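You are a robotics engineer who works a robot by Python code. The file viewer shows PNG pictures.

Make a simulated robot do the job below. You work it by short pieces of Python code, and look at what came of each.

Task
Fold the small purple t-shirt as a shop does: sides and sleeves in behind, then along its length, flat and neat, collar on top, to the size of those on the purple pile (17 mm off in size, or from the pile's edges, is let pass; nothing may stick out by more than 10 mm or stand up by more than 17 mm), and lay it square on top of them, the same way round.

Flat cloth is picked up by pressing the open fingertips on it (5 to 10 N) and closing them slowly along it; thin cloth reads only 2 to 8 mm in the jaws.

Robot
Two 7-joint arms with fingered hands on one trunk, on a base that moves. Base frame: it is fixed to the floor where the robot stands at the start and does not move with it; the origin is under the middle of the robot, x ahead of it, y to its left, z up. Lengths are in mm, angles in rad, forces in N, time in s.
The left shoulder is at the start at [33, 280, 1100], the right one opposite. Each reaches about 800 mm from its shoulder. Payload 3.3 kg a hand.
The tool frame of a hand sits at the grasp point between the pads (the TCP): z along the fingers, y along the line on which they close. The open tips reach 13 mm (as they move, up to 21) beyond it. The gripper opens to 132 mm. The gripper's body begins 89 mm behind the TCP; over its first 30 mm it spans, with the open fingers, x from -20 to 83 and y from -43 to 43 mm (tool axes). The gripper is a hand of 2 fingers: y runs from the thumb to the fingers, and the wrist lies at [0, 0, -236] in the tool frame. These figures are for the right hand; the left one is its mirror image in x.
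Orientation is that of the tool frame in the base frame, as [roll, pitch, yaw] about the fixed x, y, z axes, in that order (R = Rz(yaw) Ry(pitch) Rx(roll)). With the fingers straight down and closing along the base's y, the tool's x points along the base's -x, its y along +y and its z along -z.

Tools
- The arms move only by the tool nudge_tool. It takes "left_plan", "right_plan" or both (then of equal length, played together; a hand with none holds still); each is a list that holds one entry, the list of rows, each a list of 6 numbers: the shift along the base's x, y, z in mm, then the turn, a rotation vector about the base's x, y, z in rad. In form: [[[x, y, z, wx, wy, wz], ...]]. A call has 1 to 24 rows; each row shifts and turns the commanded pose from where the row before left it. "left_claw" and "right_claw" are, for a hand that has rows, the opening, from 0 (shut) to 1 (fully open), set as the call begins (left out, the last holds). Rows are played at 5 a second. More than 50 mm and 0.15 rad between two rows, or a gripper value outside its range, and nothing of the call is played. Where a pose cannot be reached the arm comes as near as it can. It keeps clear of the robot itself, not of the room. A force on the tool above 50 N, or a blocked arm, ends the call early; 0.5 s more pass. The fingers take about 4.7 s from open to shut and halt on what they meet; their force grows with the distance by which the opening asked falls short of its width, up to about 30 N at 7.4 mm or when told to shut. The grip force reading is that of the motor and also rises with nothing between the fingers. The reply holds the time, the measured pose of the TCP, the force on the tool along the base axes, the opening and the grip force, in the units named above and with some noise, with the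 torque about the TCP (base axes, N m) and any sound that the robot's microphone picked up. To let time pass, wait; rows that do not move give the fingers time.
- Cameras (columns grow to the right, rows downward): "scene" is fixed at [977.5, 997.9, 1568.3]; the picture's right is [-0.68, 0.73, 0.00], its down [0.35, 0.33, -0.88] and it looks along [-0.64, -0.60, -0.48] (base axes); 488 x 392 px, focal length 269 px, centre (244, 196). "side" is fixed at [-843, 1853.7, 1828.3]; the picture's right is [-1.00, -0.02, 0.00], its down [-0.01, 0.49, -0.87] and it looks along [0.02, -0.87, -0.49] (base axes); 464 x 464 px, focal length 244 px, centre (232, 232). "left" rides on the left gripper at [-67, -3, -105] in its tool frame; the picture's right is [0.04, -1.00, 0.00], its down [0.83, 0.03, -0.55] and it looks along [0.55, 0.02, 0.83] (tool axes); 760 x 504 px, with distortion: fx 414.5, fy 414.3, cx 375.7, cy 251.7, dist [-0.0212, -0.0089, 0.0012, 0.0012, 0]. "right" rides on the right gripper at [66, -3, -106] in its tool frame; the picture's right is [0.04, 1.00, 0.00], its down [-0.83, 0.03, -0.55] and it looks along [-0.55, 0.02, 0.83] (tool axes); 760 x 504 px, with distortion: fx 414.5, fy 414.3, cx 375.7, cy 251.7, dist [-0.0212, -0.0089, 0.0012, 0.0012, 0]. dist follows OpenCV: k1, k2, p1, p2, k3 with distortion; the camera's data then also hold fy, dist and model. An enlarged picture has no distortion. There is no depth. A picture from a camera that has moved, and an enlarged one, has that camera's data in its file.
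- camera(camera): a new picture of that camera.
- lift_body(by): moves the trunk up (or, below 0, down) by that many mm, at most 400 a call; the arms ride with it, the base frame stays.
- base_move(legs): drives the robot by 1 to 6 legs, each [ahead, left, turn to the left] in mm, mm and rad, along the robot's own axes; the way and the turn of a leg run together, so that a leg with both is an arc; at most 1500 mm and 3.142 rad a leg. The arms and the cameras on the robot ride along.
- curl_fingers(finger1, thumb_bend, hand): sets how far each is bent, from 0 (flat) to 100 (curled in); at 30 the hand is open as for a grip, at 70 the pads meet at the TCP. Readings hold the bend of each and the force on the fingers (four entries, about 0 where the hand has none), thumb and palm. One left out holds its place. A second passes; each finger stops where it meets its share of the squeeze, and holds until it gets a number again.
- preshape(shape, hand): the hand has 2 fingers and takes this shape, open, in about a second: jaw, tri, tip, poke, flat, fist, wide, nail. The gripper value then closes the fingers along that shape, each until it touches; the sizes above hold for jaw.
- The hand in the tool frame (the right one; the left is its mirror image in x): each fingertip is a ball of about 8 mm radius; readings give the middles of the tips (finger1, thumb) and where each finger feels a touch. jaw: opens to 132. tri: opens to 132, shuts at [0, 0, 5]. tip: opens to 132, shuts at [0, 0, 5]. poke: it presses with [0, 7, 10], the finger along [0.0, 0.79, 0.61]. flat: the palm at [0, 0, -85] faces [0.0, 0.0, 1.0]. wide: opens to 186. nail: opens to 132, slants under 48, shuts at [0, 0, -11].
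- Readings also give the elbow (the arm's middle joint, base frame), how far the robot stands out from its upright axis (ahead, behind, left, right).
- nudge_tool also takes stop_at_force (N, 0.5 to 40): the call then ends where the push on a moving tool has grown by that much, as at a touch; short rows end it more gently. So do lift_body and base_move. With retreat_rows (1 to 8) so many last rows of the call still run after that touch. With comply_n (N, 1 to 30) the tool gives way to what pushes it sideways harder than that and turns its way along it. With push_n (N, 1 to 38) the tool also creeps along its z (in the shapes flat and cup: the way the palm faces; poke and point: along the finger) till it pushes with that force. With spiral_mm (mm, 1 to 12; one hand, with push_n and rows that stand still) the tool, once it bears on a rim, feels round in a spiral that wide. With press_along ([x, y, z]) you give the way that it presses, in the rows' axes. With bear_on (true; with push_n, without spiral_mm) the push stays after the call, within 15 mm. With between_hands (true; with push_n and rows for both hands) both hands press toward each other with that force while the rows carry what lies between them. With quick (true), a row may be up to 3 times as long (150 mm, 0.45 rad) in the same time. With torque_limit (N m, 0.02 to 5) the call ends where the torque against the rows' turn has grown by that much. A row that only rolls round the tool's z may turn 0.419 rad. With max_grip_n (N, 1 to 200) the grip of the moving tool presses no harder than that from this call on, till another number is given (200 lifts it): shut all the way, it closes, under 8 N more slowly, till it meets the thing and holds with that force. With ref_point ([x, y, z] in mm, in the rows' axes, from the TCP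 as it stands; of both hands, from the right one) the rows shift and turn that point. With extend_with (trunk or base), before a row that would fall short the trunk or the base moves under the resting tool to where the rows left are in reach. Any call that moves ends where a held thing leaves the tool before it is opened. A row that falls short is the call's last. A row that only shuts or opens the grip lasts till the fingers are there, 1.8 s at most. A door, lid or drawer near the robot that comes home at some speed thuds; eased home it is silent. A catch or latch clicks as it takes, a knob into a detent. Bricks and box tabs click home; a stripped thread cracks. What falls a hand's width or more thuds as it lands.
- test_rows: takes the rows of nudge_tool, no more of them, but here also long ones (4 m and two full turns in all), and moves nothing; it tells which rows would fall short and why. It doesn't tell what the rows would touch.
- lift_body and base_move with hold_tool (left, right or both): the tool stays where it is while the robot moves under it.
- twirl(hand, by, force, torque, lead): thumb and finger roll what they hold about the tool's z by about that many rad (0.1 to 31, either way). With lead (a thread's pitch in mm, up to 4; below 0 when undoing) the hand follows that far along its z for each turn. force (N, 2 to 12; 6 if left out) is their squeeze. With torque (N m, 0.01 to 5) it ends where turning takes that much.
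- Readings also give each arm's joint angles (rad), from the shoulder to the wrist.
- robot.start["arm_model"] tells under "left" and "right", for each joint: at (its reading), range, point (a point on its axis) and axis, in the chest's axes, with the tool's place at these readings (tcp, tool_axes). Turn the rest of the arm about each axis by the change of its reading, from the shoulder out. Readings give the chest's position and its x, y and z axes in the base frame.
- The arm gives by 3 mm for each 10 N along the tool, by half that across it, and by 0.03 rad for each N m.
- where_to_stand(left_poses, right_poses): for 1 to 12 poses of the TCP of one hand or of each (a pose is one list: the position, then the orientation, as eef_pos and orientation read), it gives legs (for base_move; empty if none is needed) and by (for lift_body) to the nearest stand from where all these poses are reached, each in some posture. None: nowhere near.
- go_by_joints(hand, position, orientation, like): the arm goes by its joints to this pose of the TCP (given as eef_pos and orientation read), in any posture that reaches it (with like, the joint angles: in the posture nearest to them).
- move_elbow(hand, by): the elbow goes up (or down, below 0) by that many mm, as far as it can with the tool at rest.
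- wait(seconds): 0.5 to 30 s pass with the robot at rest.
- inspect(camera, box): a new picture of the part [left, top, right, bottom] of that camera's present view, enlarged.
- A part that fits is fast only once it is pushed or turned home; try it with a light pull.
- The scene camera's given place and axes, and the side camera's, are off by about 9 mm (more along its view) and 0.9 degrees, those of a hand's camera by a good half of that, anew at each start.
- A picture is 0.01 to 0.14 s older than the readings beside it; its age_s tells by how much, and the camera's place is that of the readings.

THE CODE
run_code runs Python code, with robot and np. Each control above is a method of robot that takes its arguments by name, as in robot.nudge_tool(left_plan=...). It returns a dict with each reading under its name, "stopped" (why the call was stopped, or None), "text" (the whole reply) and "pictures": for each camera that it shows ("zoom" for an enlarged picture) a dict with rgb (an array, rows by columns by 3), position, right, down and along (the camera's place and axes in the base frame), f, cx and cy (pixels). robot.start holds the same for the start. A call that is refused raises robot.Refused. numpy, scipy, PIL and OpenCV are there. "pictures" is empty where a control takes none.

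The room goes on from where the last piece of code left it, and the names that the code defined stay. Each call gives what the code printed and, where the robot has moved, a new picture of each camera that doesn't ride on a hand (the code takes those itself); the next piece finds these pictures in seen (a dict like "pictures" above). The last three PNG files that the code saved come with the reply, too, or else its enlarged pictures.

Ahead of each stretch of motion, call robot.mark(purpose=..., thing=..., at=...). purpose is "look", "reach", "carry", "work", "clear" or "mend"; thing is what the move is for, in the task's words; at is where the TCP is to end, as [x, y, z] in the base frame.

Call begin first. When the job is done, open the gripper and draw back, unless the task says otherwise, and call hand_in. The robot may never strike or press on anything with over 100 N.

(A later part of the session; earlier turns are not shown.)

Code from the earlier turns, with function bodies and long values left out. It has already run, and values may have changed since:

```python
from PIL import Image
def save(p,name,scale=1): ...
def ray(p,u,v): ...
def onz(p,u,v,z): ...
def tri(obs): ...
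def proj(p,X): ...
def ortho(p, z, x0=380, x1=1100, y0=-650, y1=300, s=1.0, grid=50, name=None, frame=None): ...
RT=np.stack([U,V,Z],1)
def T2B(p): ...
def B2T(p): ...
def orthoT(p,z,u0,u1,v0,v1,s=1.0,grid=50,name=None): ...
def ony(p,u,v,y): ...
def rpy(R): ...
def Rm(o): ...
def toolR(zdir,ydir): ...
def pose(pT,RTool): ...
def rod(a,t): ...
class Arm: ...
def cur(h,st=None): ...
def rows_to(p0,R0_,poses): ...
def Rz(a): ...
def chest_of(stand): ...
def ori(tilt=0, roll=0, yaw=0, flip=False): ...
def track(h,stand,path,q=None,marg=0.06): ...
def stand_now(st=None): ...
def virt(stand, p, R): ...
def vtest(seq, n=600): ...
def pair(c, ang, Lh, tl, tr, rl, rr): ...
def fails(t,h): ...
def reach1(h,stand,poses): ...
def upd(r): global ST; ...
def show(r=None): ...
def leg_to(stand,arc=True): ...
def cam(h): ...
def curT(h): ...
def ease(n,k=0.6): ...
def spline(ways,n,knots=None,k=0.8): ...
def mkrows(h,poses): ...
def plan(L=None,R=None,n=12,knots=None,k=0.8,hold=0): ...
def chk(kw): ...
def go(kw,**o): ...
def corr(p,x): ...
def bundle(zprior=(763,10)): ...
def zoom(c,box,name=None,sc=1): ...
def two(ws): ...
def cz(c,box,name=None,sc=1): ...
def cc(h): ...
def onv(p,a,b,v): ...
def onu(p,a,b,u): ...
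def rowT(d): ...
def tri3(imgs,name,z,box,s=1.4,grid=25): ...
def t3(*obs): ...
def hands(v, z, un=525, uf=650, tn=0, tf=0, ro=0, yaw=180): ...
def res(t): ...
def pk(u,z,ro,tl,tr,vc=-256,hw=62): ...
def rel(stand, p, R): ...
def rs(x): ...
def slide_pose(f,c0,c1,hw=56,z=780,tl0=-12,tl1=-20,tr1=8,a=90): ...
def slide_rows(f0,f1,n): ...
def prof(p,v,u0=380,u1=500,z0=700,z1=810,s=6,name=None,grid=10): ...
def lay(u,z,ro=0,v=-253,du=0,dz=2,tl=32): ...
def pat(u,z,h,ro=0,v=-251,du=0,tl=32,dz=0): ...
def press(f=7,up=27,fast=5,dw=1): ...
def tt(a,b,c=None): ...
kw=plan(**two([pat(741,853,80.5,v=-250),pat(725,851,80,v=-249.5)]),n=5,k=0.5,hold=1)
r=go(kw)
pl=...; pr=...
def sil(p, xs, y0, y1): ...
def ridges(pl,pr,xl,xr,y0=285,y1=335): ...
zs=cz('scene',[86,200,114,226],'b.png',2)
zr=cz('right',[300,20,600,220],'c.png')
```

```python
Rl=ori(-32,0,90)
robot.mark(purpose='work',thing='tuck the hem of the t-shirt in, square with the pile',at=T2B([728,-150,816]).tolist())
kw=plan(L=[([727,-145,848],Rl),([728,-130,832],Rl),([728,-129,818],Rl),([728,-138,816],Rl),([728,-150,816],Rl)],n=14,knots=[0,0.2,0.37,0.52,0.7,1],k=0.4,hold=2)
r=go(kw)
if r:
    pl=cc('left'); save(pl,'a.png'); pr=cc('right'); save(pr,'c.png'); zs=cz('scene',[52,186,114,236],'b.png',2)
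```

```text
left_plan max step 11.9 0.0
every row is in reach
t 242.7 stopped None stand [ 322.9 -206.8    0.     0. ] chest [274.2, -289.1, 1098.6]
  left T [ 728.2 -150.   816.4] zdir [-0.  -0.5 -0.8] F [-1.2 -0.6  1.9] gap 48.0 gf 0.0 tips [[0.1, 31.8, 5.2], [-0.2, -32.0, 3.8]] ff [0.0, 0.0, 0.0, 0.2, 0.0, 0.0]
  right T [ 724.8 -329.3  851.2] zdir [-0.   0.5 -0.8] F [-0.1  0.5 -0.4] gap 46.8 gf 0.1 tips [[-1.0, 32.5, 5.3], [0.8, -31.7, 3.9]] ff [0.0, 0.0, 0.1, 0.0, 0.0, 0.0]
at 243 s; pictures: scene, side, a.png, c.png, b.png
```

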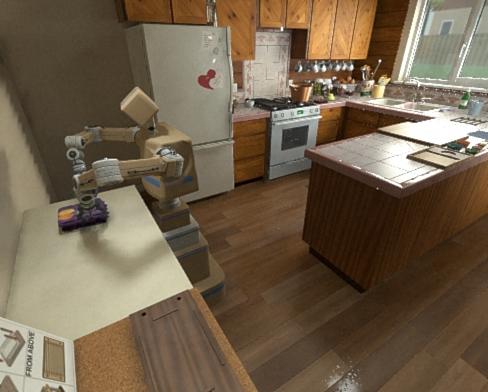

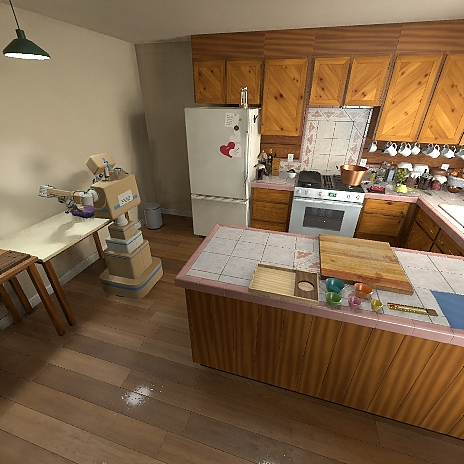

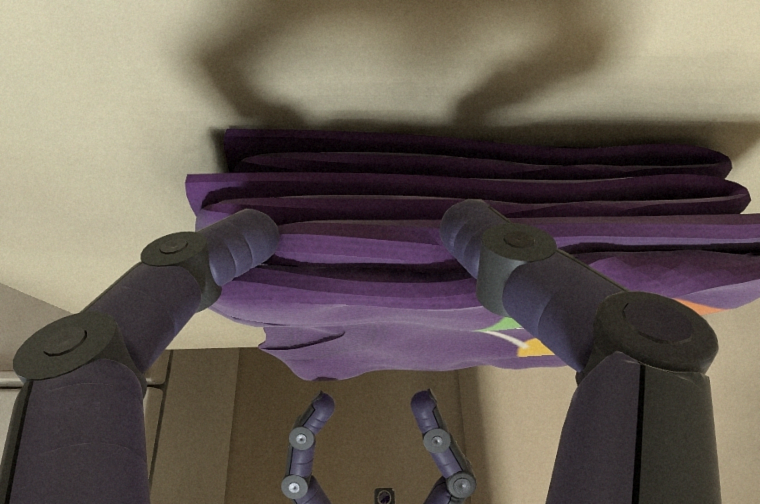

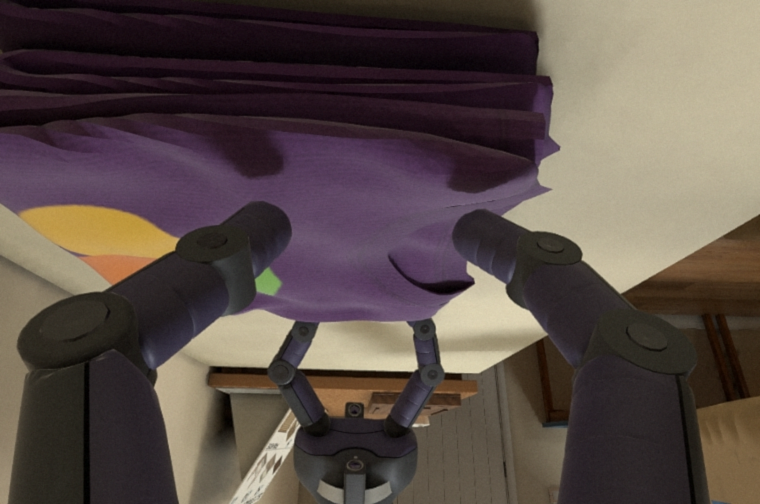

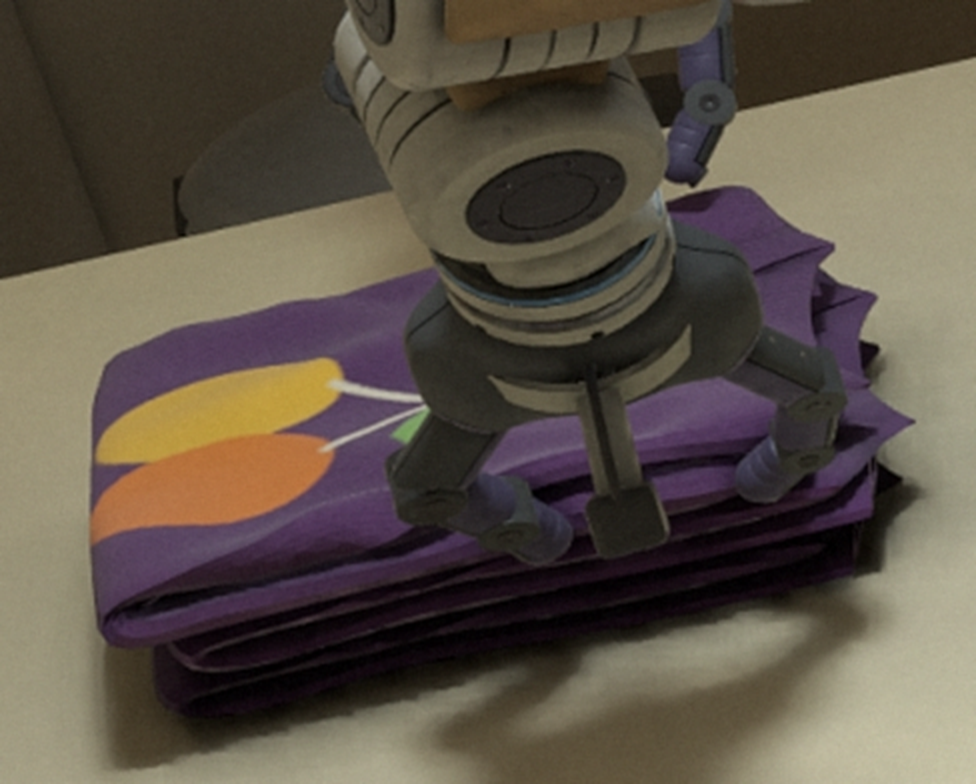

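```python
robot.mark(purpose='work',thing='tuck the hem of the t-shirt in, square with the pile',at=T2B([728,-153,816]).tolist())
rows=[rowT([0,-1.5,0]),rowT([0,-1.5,0]),rowT([0,0,0]),rowT([0,0,0])]
p0,R0=curT('left'); p1=p0+np.array([0,-3,0])
ws=spline([(p1,R0),([728,-142,818],Rl),([727,-138,832],Rl),([726,-150,849],Rl),([724.6,-170,852],Rl)],10,[0,0.25,0.5,0.75,1],0.4)
rows+=rows_to(T2B(p1),RT@R0,[(T2B(p),RT@R) for p,R in ws])+[[0.]*6]
r=go({'left_plan':[rows]})
if r:
    pl=cc('left'); pr=cc('right')
    ridges(pl,pr,range(300,470,15),range(285,460,15),y0=298)
    zl=cz('left',[150,10,450,210],'a.png'); zs=cz('scene',[86,200,114,226],'b.png',2); save(pl,'c.png')
```

```text
left_plan max step 10.3 0.001
every row is in reach
t 246.2 stopped None stand [ 322.9 -206.8    0.     0. ] chest [274.1, -289.2, 1099.0]
  left T [ 724.8 -169.7  851.7] zdir [-0.  -0.5 -0.8] F [-1.4 -0.7  1.7] gap 48.0 gf 0.1 tips [[0.1, 31.8, 5.2], [-0.2, -32.0, 3.8]] ff [0.1, 0.1, 0.0, 0.0, 0.0, 0.0]
  right T [ 724.8 -329.3  851.1] zdir [-0.   0.5 -0.8] F [-0.1  0.5 -0.2] gap 46.8 gf 0.0 tips [[-1.0, 32.5, 5.3], [0.8, -31.7, 3.9]] ff [0.1, 0.0, 0.0, 0.1, 0.1, 0.0]
right [[676, 830], [686, 832], [696, 832], [706, 831], [716, 830], [726, 827], [736, 827], [746, 827], [756, 826], [766, 827], [776, 828], [786, 827]]
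left [[778, 831], [768, 833], [758, 833], [748, 835], [738, 834], [728, 834], [718, 834], [708, 835], [698, 833], [688, 831], [678, 826], [667, 817]]
at 246 s; pictures: scene, side, a.png, b.png, c.png
```

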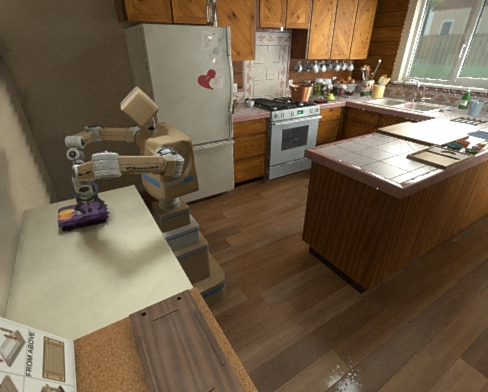

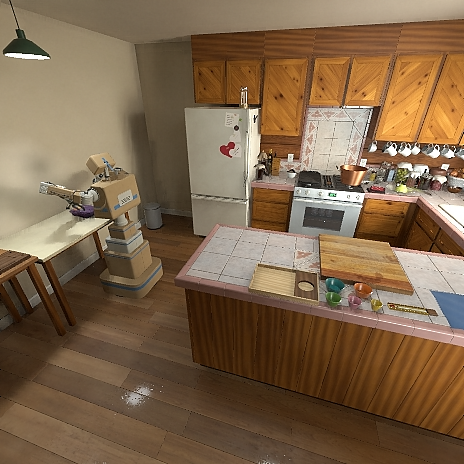

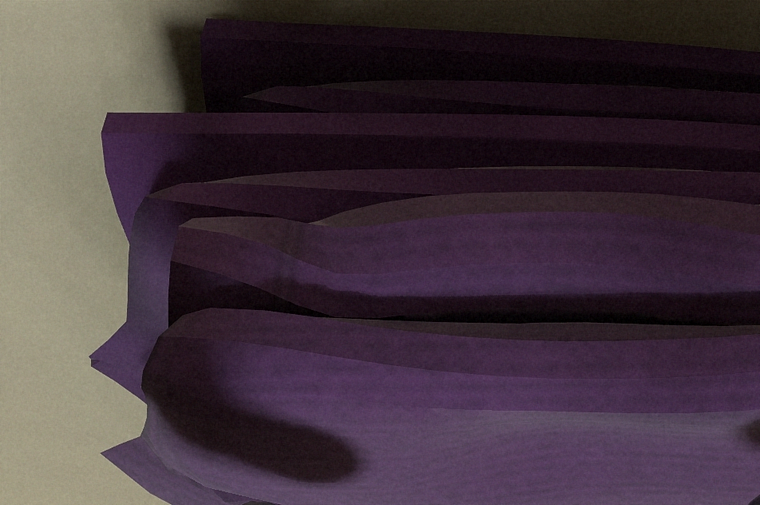

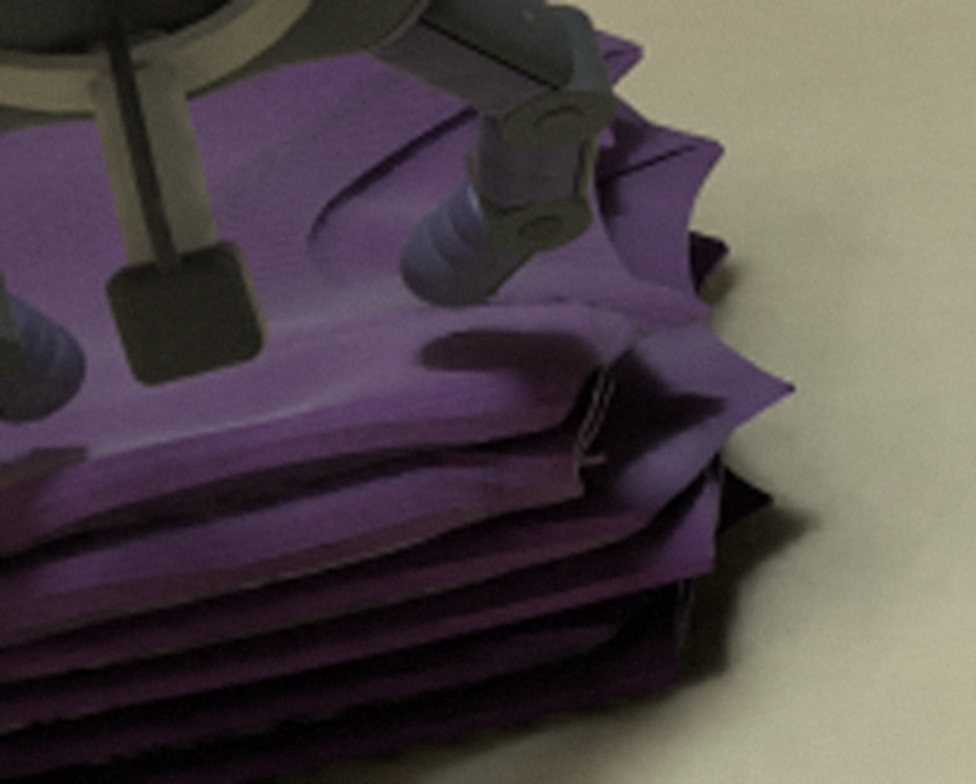

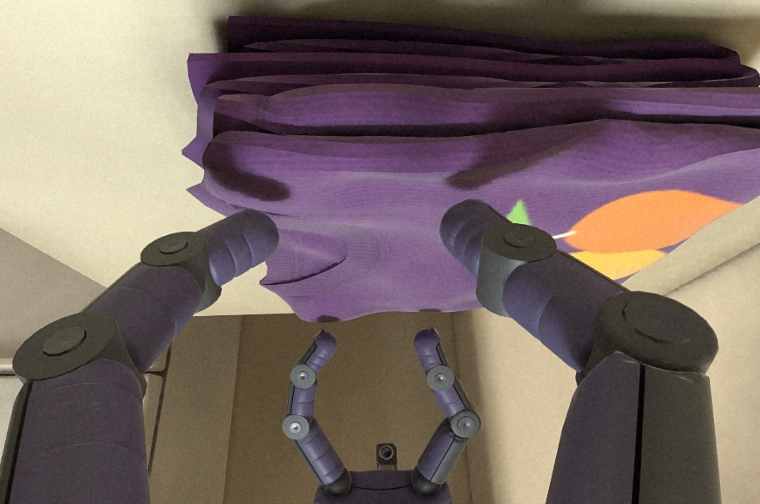

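```python
plo=dict(pl); plo['position']=np.array(pl['position'])+T2B(np.array([728.2,-150,816.4])-curT('left')[0])
for x,y in [(235,314),(270,322),(310,325),(350,322),(400,322),(450,321)]:
    for v in (-165,-175,-185): print(onv(plo,x,y,v).round(0),end=' ')
    print()
print('right cam silhouette');
for x,y in [(345,320),(380,321),(410,320)]:
    for v in (-165,-175,-185): print(onv(pr,x,y,v).round(0),end=' ')
    print()
print('far ridge from low view')
for x,y in [(305,380),(335,380),(370,373),(420,370),(470,366)]:
    for v in (-315,-325,-335): print(onv(plo,x,y,v).round(0),end=' ')
    print()
zr=cz('right',[230,220,500,400],'a.png'); zl2=cz('left',[170,90,560,350],'b.png'); zd=cz('side',[72,198,96,222],'c.png',2)
```

```text
[ 689. -165.  833.] [ 686. -175.  830.] [ 682. -185.  827.] 
[ 701. -165.  836.] [ 698. -175.  833.] [ 695. -185.  830.] 
[ 713. -165.  837.] [ 711. -175.  834.] [ 709. -185.  832.] 
[ 725. -165.  836.] [ 724. -175.  834.] [ 723. -185.  831.] 
[ 740. -165.  837.] [ 741. -175.  834.] [ 741. -185.  832.] 
[ 755. -165.  837.] [ 757. -175.  834.] [ 759. -185.  832.] 
right cam silhouette
[ 738. -165.  832.] [ 738. -175.  835.] [ 738. -185.  838.] 
[ 715. -165.  832.] [ 715. -175.  835.] [ 716. -185.  838.] 
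[ 694. -165.  831.] [ 696. -175.  834.] [ 697. -185.  836.] 
far ridge from low view
[ 684. -315.  834.] [ 682. -325.  833.] [ 680. -335.  831.] 
[ 703. -315.  834.] [ 702. -325.  833.] [ 701. -335.  832.] 
[ 725. -315.  831.] [ 725. -325.  829.] [ 725. -335.  828.] 
[ 758. -315.  829.] [ 758. -325.  828.] [ 759. -335.  827.] 
[ 790. -315.  828.] [ 792. -325.  826.] [ 794. -335.  825.]
at 246 s; pictures: a.png, b.png, c.png
```

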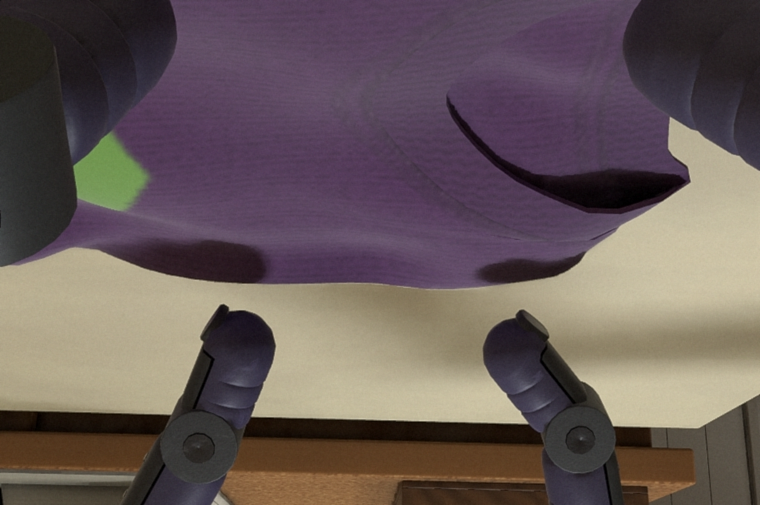

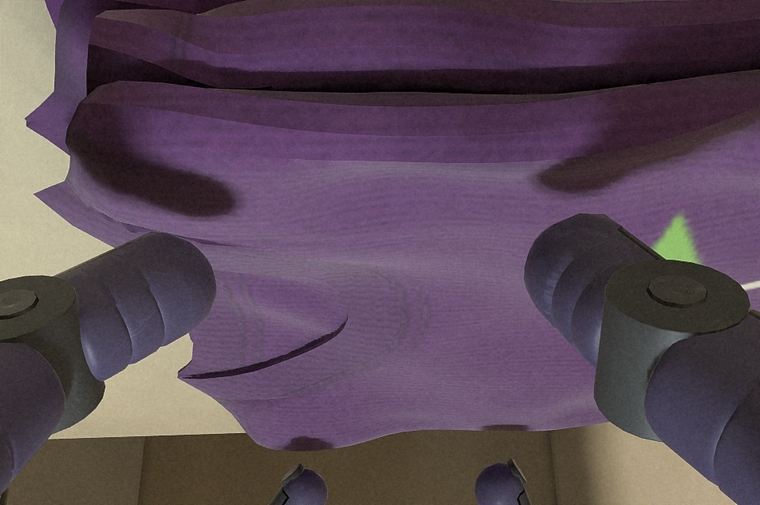

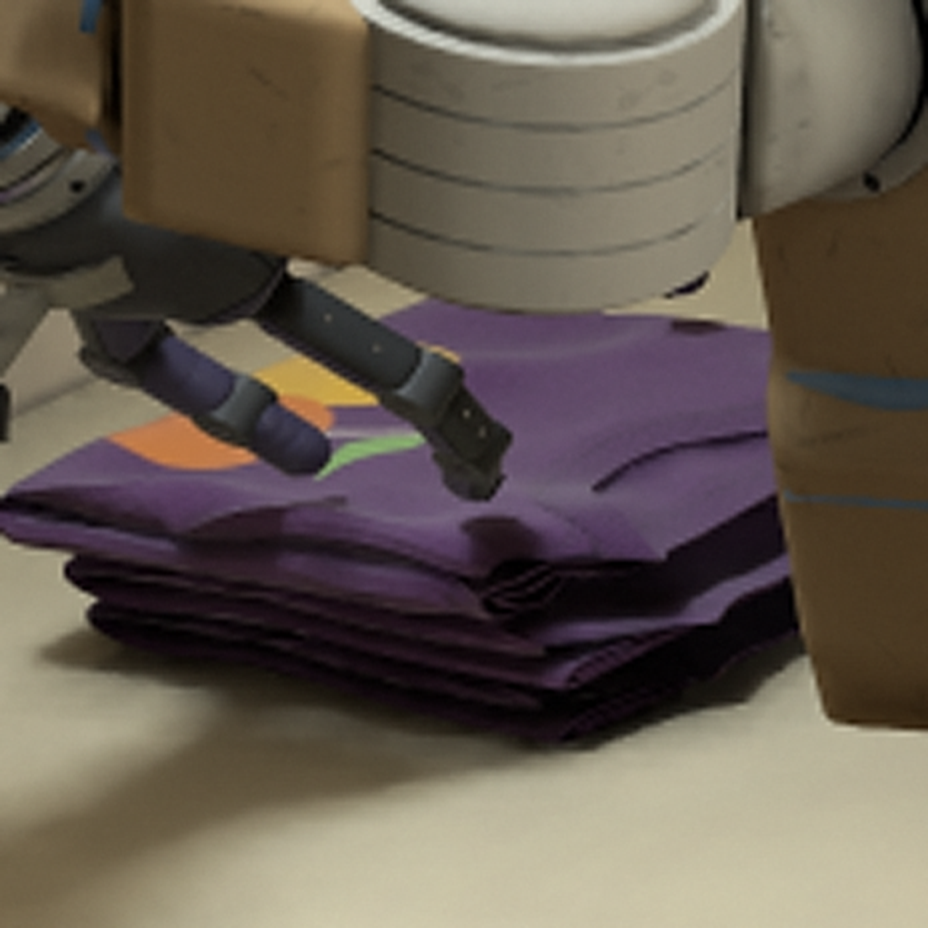

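```python
Rr=ori(32,0,90)
robot.mark(purpose='work',thing='pat the side folds of the t-shirt flat',at=T2B([727,-172,823]).tolist())
kw=plan(L=[([727,-172,848],Rl)],R=[([716,-330,848],Rr)],n=4,k=0.5)
r=go(kw,left_claw=0.235,right_claw=0.235)
r=press(f=8,fast=4,up=28,dw=5)
pl=cc('left'); pr=cc('right')
ridges(pl,pr,range(300,470,15),range(285,460,15),y0=298)
zl=cz('left',[150,10,450,210],'a.png'); zs=cz('scene',[52,186,114,236],'b.png',2); save(pr,'c.png')
```

```text
left_plan max step 1.5 0.0
right_plan max step 2.8 0.002
every row is in reach
t 247.4 stopped None stand [ 322.9 -206.8    0.     0. ] chest [274.1, -289.3, 1099.0]
  left T [ 726.5 -172.2  847.6] zdir [-0.  -0.5 -0.8] F [-1.2 -1.   1.6] gap 31.0 gf 0.0 tips [[-0.1, 22.3, 5.9], [0.2, -24.1, 4.0]] ff [0.0, 0.0, 0.0, 0.0, 0.0, 0.0]
  right T [ 715.8 -330.4  848.5] zdir [ 0.   0.5 -0.8] F [-0.2  0.3 -0.3] gap 29.8 gf 0.0 tips [[-0.4, 23.3, 4.8], [0.1, -24.2, 4.8]] ff [0.0, 0.1, 0.0, 0.0, 0.1, 0.1]
t 251.7 stopped None stand [ 322.9 -206.8    0.     0. ] chest [273.9, -289.1, 1099.0]
  left T [ 727.2 -172.7  850.5] zdir [ 0.  -0.5 -0.8] F [-1.2 -0.8  1.6] gap 29.8 gf 0.0 tips [[-0.6, 23.8, 5.4], [0.2, -24.0, 5.0]] ff [0.0, 0.1, 0.0, 0.0, 0.0, 0.0]
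  right T [ 715.8 -329.8  849.9] zdir [ 0.   0.5 -0.8] F [-0.1  0.3 -0.6] gap 31.6 gf 0.2 tips [[-0.4, 23.3, 4.8], [0.0, -25.2, 5.4]] ff [0.1, 0.0, 0.0, 0.1, 0.1, 0.1]
right [[679, 826], [689, 827], [699, 827], [709, 829], [719, 828], [729, 826], [739, 825], [749, 824], [758, 826], [768, 828], [778, 829], [789, 819]]
left [[771, 830], [761, 830], [751, 831], [741, 832], [731, 832], [721, 831], [711, 830], [701, 829], [691, 827], [681, 824], [670, 816], [660, 815]]
at 252 s; pictures: scene, side, a.png, b.png, c.png
```

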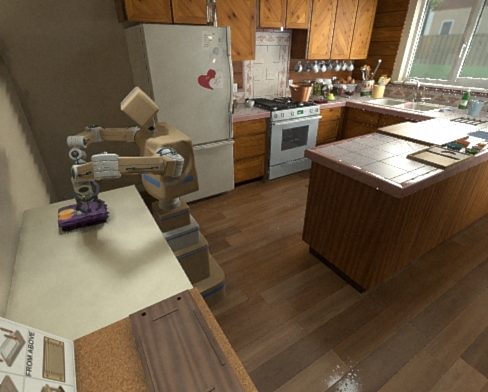

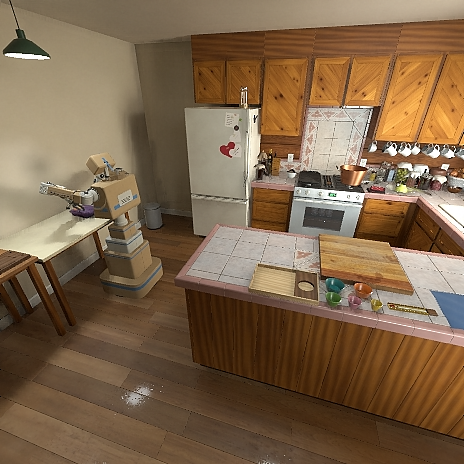

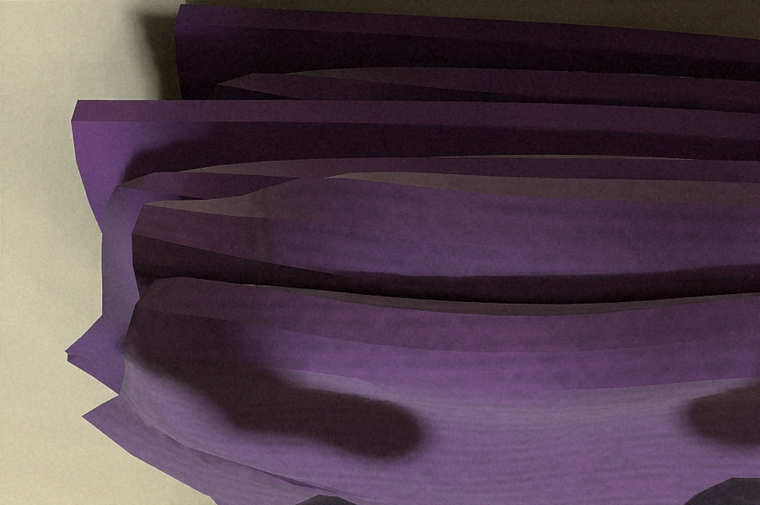

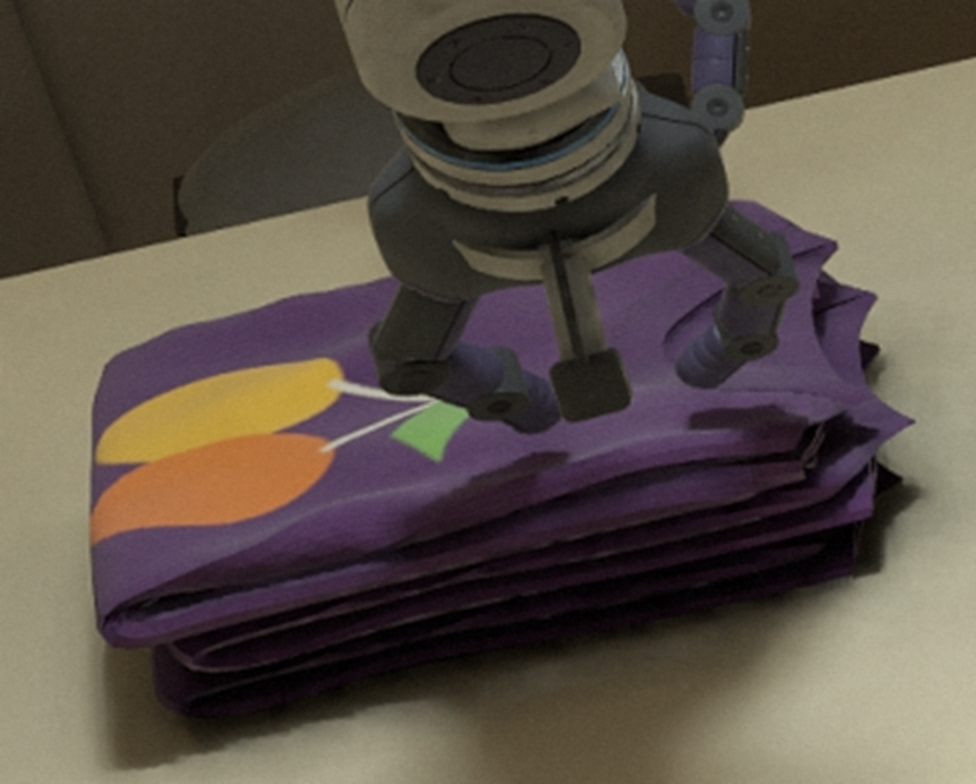

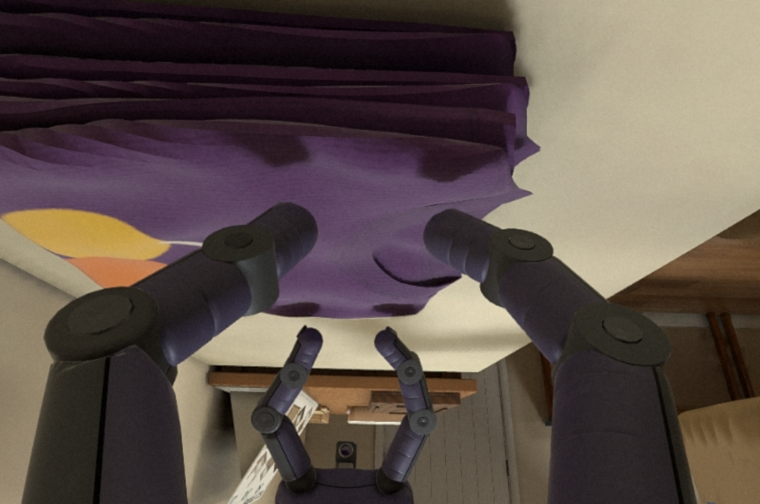

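```python
A={'l':cc('left'),'r':cc('right'),'l1':zl,'l2':cz('left',[440,10,760,223]),'r1':cz('right',[300,20,600,220]),'r2':cz('right',[0,10,320,223])}
L=[([724,-160,890],ori(-24,0,90)),([715,-128,985],ori(0,0,90))]
R=[([716,-342,890],ori(24,0,90)),([715,-372,985],ori(0,0,90))]
kw=plan(L=L,R=R,n=12,knots=[0,0.35,1],k=0.5,hold=2)
robot.mark(purpose='clear',thing='folded t-shirt on the pile',at=T2B(L[-1][0]).tolist())
r=go(kw,left_claw=1.0,right_claw=1.0)
if r:
    pl=cc('left'); pr=cc('right'); save(pl,'a.png'); save(pr,'b.png'); ps=cz('scene',[52,186,114,236],'c.png',2)
```

```text
left_plan max step 15.6 0.065
right_plan max step 15.5 0.065
every row is in reach
t 254.7 stopped None stand [ 322.9 -206.8    0.     0. ] chest [273.8, -289.1, 1099.0]
  left T [ 715.4 -127.8  984.8] zdir [-0.  0. -1.] F [-0.4 -0.2  0.1] gap 131.4 gf 0.0 tips [[0.5, 73.9, 4.3], [1.0, -75.4, 4.3]] ff [0.0, 0.0, 0.0, 0.0, 0.0, 0.1]
  right T [ 715.3 -371.9  985.6] zdir [ 0. -0. -1.] F [-0.1  0.1 -0.6] gap 131.1 gf 0.0 tips [[-0.1, 74.4, 4.9], [-0.6, -75.3, 4.4]] ff [0.0, 0.1, 0.0, 0.0, 0.1, 0.1]
at 255 s; pictures: scene, side, a.png, b.png, c.png
```

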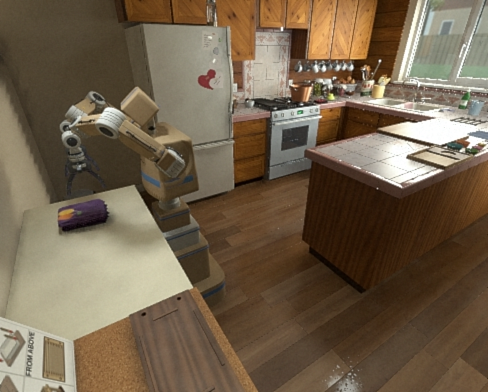

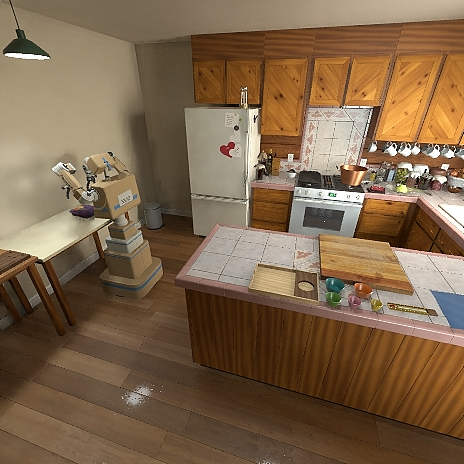

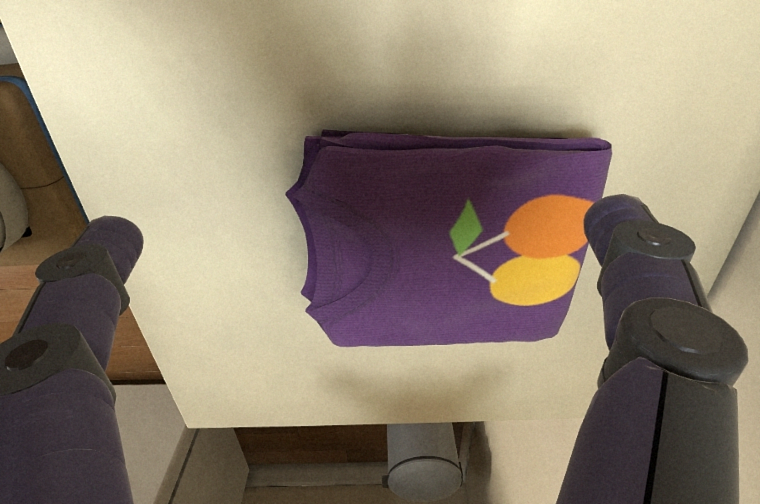

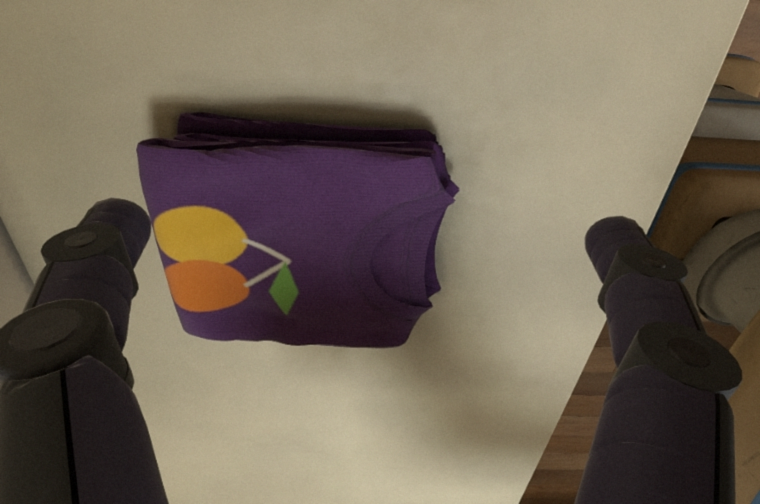

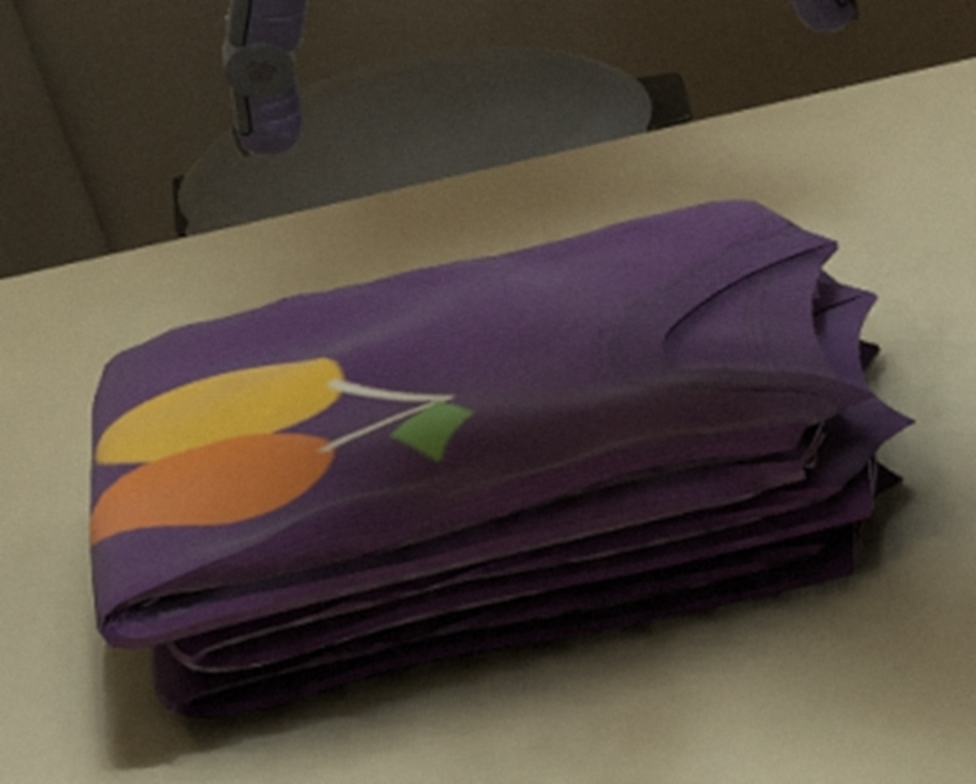

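```python
B={'l':cz('left',[270,110,630,360]),'r':cz('right',[120,100,480,360])}
orthoT(B['l'],822,630,900,-365,-130,3.2,10,'a.png'); orthoT(B['r'],822,630,900,-365,-130,3.2,10,'b.png')
B['l1']=cz('left',[280,115,460,215],'c.png')
print(B2T(pl['position']),B2T(pr['position']))
```

```text
[ 722.8  -63.2 1086.4] [ 717.1 -436.7 1091.3]
at 255 s; pictures: a.png, b.png, c.png
```

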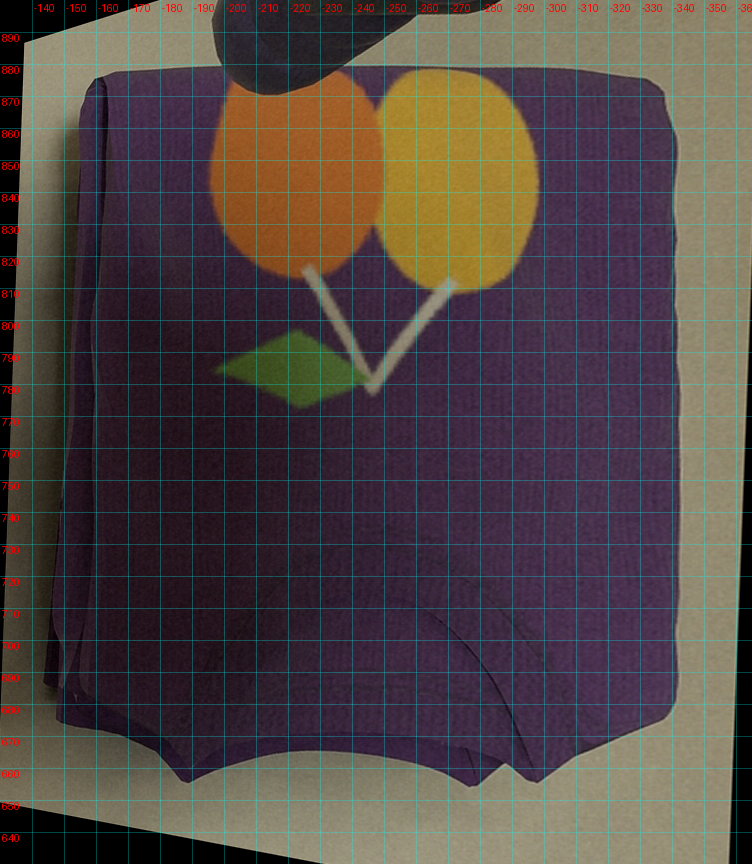

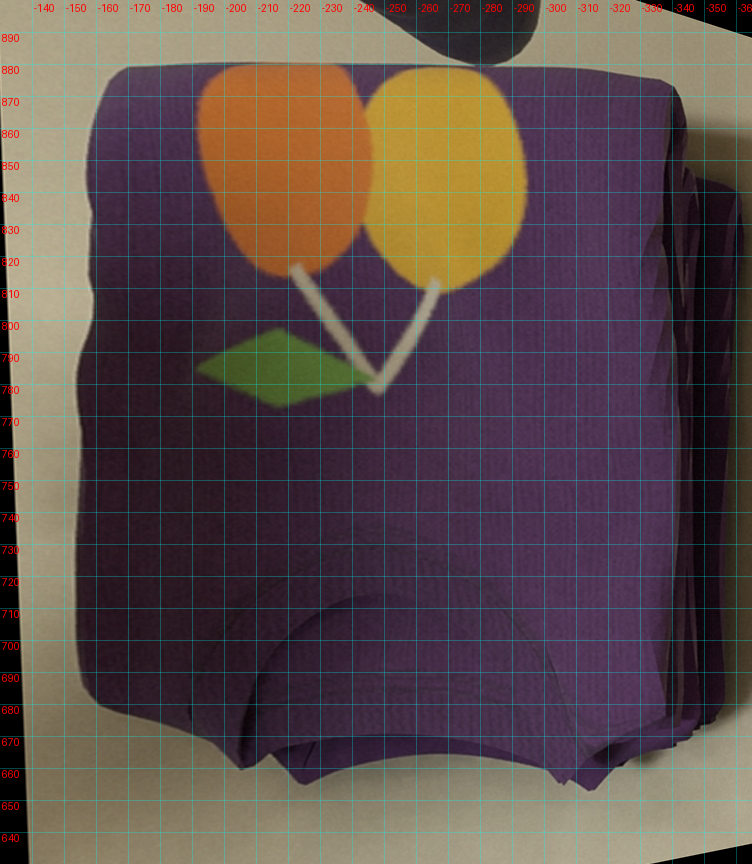

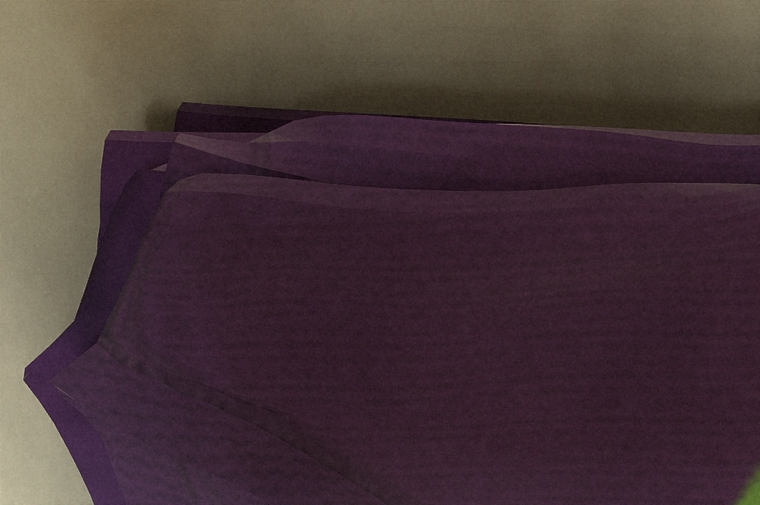

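```python
a,b=A['l1'],B['l1']
for nm,p,q in [('pile hem',(78,100),(107,131)),('low hem',(181,4),(182,103)),('our hem corner',(143,204),(177,134)),('our hem bulge',(330,177),(325,116)),('our hem 730',(520,195),(450,119)),('our shoulder',(184,277),(200,175)),('our sh2',(152,282),(175,181)),('top edge 720',(450,299),(420,188)),('pile shoulder',(120,185),(135,171)),('pile tip',(66,352),(26,368))]:
    print(nm,t3((a,)+p,(b,)+q))
for nm,(x,y),z in [('hem',(325,115),810),('hem',(450,119),810),('hem',(600,128),808),('hem',(755,135),808),('top',(200,175),821),('top',(450,190),822),('top',(650,184),820),('pile',(107,131),785),('low',(182,103),765),('low',(450,117),765)]:
    print(nm,B2T(onz(b,x,y,z)).round(1))
print('tipL',t3((pl,296,195),(pr,430,305)),'tipR',t3((pl,306,309),(pr,453,201)))
print('pile tipL',t3((pl,286,193),(pr,441,290)),'pile tipR',t3((pl,301,293),(pr,458,189)))
```

```text
pile hem (array([ 667.6, -160.2,  782.1]), [0.1, 0.1])
low hem (array([ 678.3, -162. ,  760.9]), [0.3, 0.3])
our hem corner (array([ 683.9, -152.3,  809.6]), [0.0, 0.0])
our hem bulge (array([ 707.1, -150.1,  809.2]), [0.8, 0.8])
our hem 730 (array([ 728. , -150.8,  811.9]), [0.2, 0.2])
our shoulder (array([ 687.9, -156.8,  816.7]), [0.1, 0.1])
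our sh2 (array([ 683.7, -157.7,  816.5]), [0.0, 0.0])
top edge 720 (array([ 721.1, -158.4,  820.5]), [1.7, 1.7])
pile shoulder (array([ 673.8, -163.4,  794.4]), [0.0, 0.0])
pile tip (array([ 648.4, -200.7,  791.7]), [0.3, 0.3])
hem [ 707.9 -150.   810. ]
hem [ 727.8 -151.4  810. ]
hem [ 752.1 -154.4  808. ]
hem [ 777.2 -156.4  808. ]
top [ 688.4 -155.3  821. ]
top [ 727.4 -158.8  822. ]
top [ 758.9 -159.7  820. ]
pile [ 668.2 -159.3  785. ]
low [ 679.2 -161.   765. ]
low [ 728.7 -165.4  765. ]
tipL (array([ 659.6, -195.6,  808.5]), [0.5, 0.5]) tipR (array([ 654.6, -301.7,  814.4]), [0.1, 0.1])
pile tipL (array([ 648.5, -200.9,  793.2]), [0.6, 0.6]) pile tipR (array([ 647.1, -301.5,  792.4]), [0.1, 0.1])
at 255 s; pictures: none, as the robot has not moved
```

```python
L=[([735,-160,895],ori(-22,0,90)),([742,-176,852],Rl),([742,-177,838],Rl)]
R=[([735,-340,895],ori(22,0,90)),([742,-323,852],Rr),([742,-322,838],Rr)]
kw=plan(L=L,R=R,n=14,knots=[0,0.52,0.84,1],k=0.45)
robot.mark(purpose='work',thing='square the folded t-shirt on the purple pile',at=T2B([736,-181,824]).tolist())
r=go(kw,left_claw=0.42,right_claw=0.42)
if r and not r['stopped']:
    rows=[rowT([0,0,-4])]*2+[rowT([0,0,-1.5])]*7
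    r=upd(robot.nudge_tool(left_plan=[rows],right_plan=[rows],stop_at_force=5)); show(r)
    C0={'l':cc('left'),'r':cc('right')}; save(C0['l'],'a.png'); save(C0['r'],'b.png')
```

```text
left_plan max step 15.3 0.062
right_plan max step 15.4 0.062
every row is in reach
t 257.9 stopped None stand [ 322.9 -206.8    0.     0. ] chest [274.2, -289.3, 1099.1]
  left T [ 741.6 -177.8  837.7] zdir [ 0.  -0.5 -0.8] F [-0.9 -0.6  2. ] gap 54.9 gf 0.0 tips [[0.1, 36.5, 5.1], [-0.1, -35.7, 4.8]] ff [0.0, 0.1, 0.0, 0.0, 0.1, 0.0]
  right T [ 742.  -322.7  838. ] zdir [ 0.   0.5 -0.9] F [ 0.2  0.5 -0.6] gap 55.5 gf 0.0 tips [[0.3, 36.3, 4.7], [0.1, -36.2, 4.5]] ff [0.0, 0.1, 0.0, 0.1, 0.1, 0.0]
t 260.3 stopped stopped in row 9 (right hand): the force on the tool changed by as much as was asked; the commanded pose now lies on the row's line, as far along as the tool got stand [ 322.9 -206.8    0.     0. ] chest [273.7, -289.1, 1098.4]
  left T [ 741.6 -177.6  823.7] zdir [ 0.  -0.5 -0.8] F [-1.6 -1.3  4.4] gap 55.5 gf 0.1 tips [[0.1, 36.5, 5.1], [-0.1, -35.7, 4.8]] ff [0.1, 0.1, 0.0, 0.1, 0.0, 0.0]
  right T [ 742.8 -322.3  823.7] zdir [-0.   0.5 -0.8] F [-0.7 -0.1  3.1] gap 54.9 gf 0.1 tips [[-0.2, 36.3, 6.4], [0.1, -36.2, 4.5]] ff [0.1, 0.1, 0.0, 0.0, 0.0, 0.0]
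at 260 s; pictures: scene, side, a.png, b.png
```

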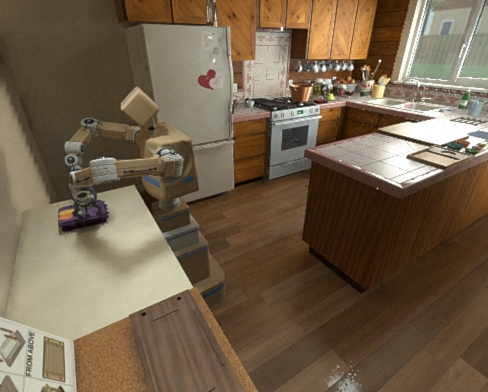

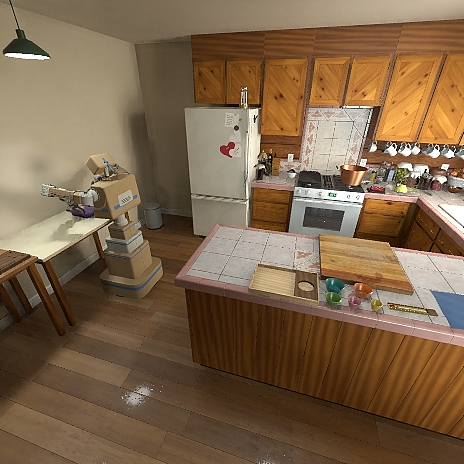

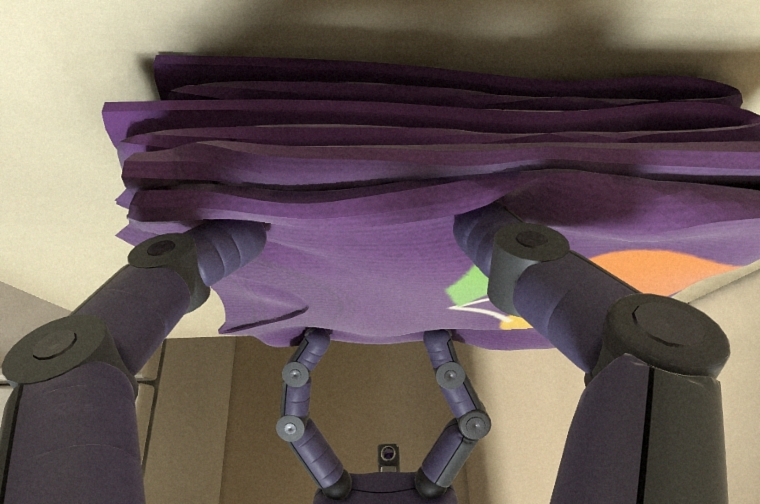

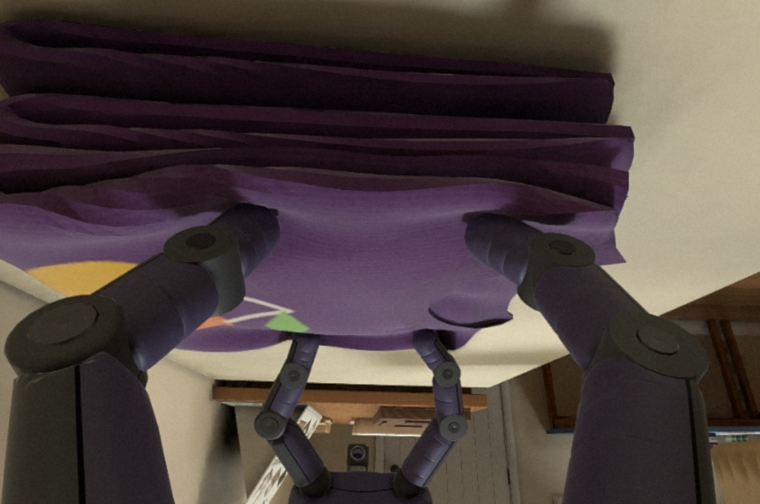

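```python
rows=[rowT([-1.25,-0.5,0])]*4
r=upd(robot.nudge_tool(left_plan=[rows],right_plan=[rows])); show(r)
C1={'l':cc('left'),'r':cc('right')}
def side_by(p0,p1,box,name,sc=2):
    a=[Image.fromarray(np.clip(np.asarray(p['rgb']).astype(float)*1.5,0,255).astype(np.uint8)).crop(box) for p in (p0,p1)]
    w,h=a[0].size; im=Image.new('RGB',(w*sc,2*h*sc))
    for i,x in enumerate(a): im.paste(x.resize((w*sc,h*sc),Image.LANCZOS),(0,i*h*sc))
    im.save(name)
side_by(C0['l'],C1['l'],(80,40,380,260),'a.png'); side_by(C0['r'],C1['r'],(380,50,680,280),'b.png')
ps=cz('scene',[52,186,114,236],'c.png',2)
```

```text
t 261.6 stopped None stand [ 322.9 -206.8    0.     0. ] chest [274.5, -289.1, 1098.4]
  left T [ 737.7 -178.7  823.9] zdir [ 0.  -0.5 -0.8] F [-0.1 -0.2  4.1] gap 55.5 gf 0.2 tips [[0.2, 35.0, 4.5], [0.4, -37.2, 5.1]] ff [0.0, 0.0, 0.0, 0.0, 0.1, 0.0]
  right T [ 737.9 -324.1  823.6] zdir [ 0.   0.5 -0.8] F [1.6 1.3 2.4] gap 55.2 gf 0.1 tips [[0.5, 34.4, 4.8], [0.2, -36.5, 5.3]] ff [0.0, 0.0, 0.1, 0.1, 0.0, 0.0]
at 262 s; pictures: scene, side, a.png, b.png, c.png
```

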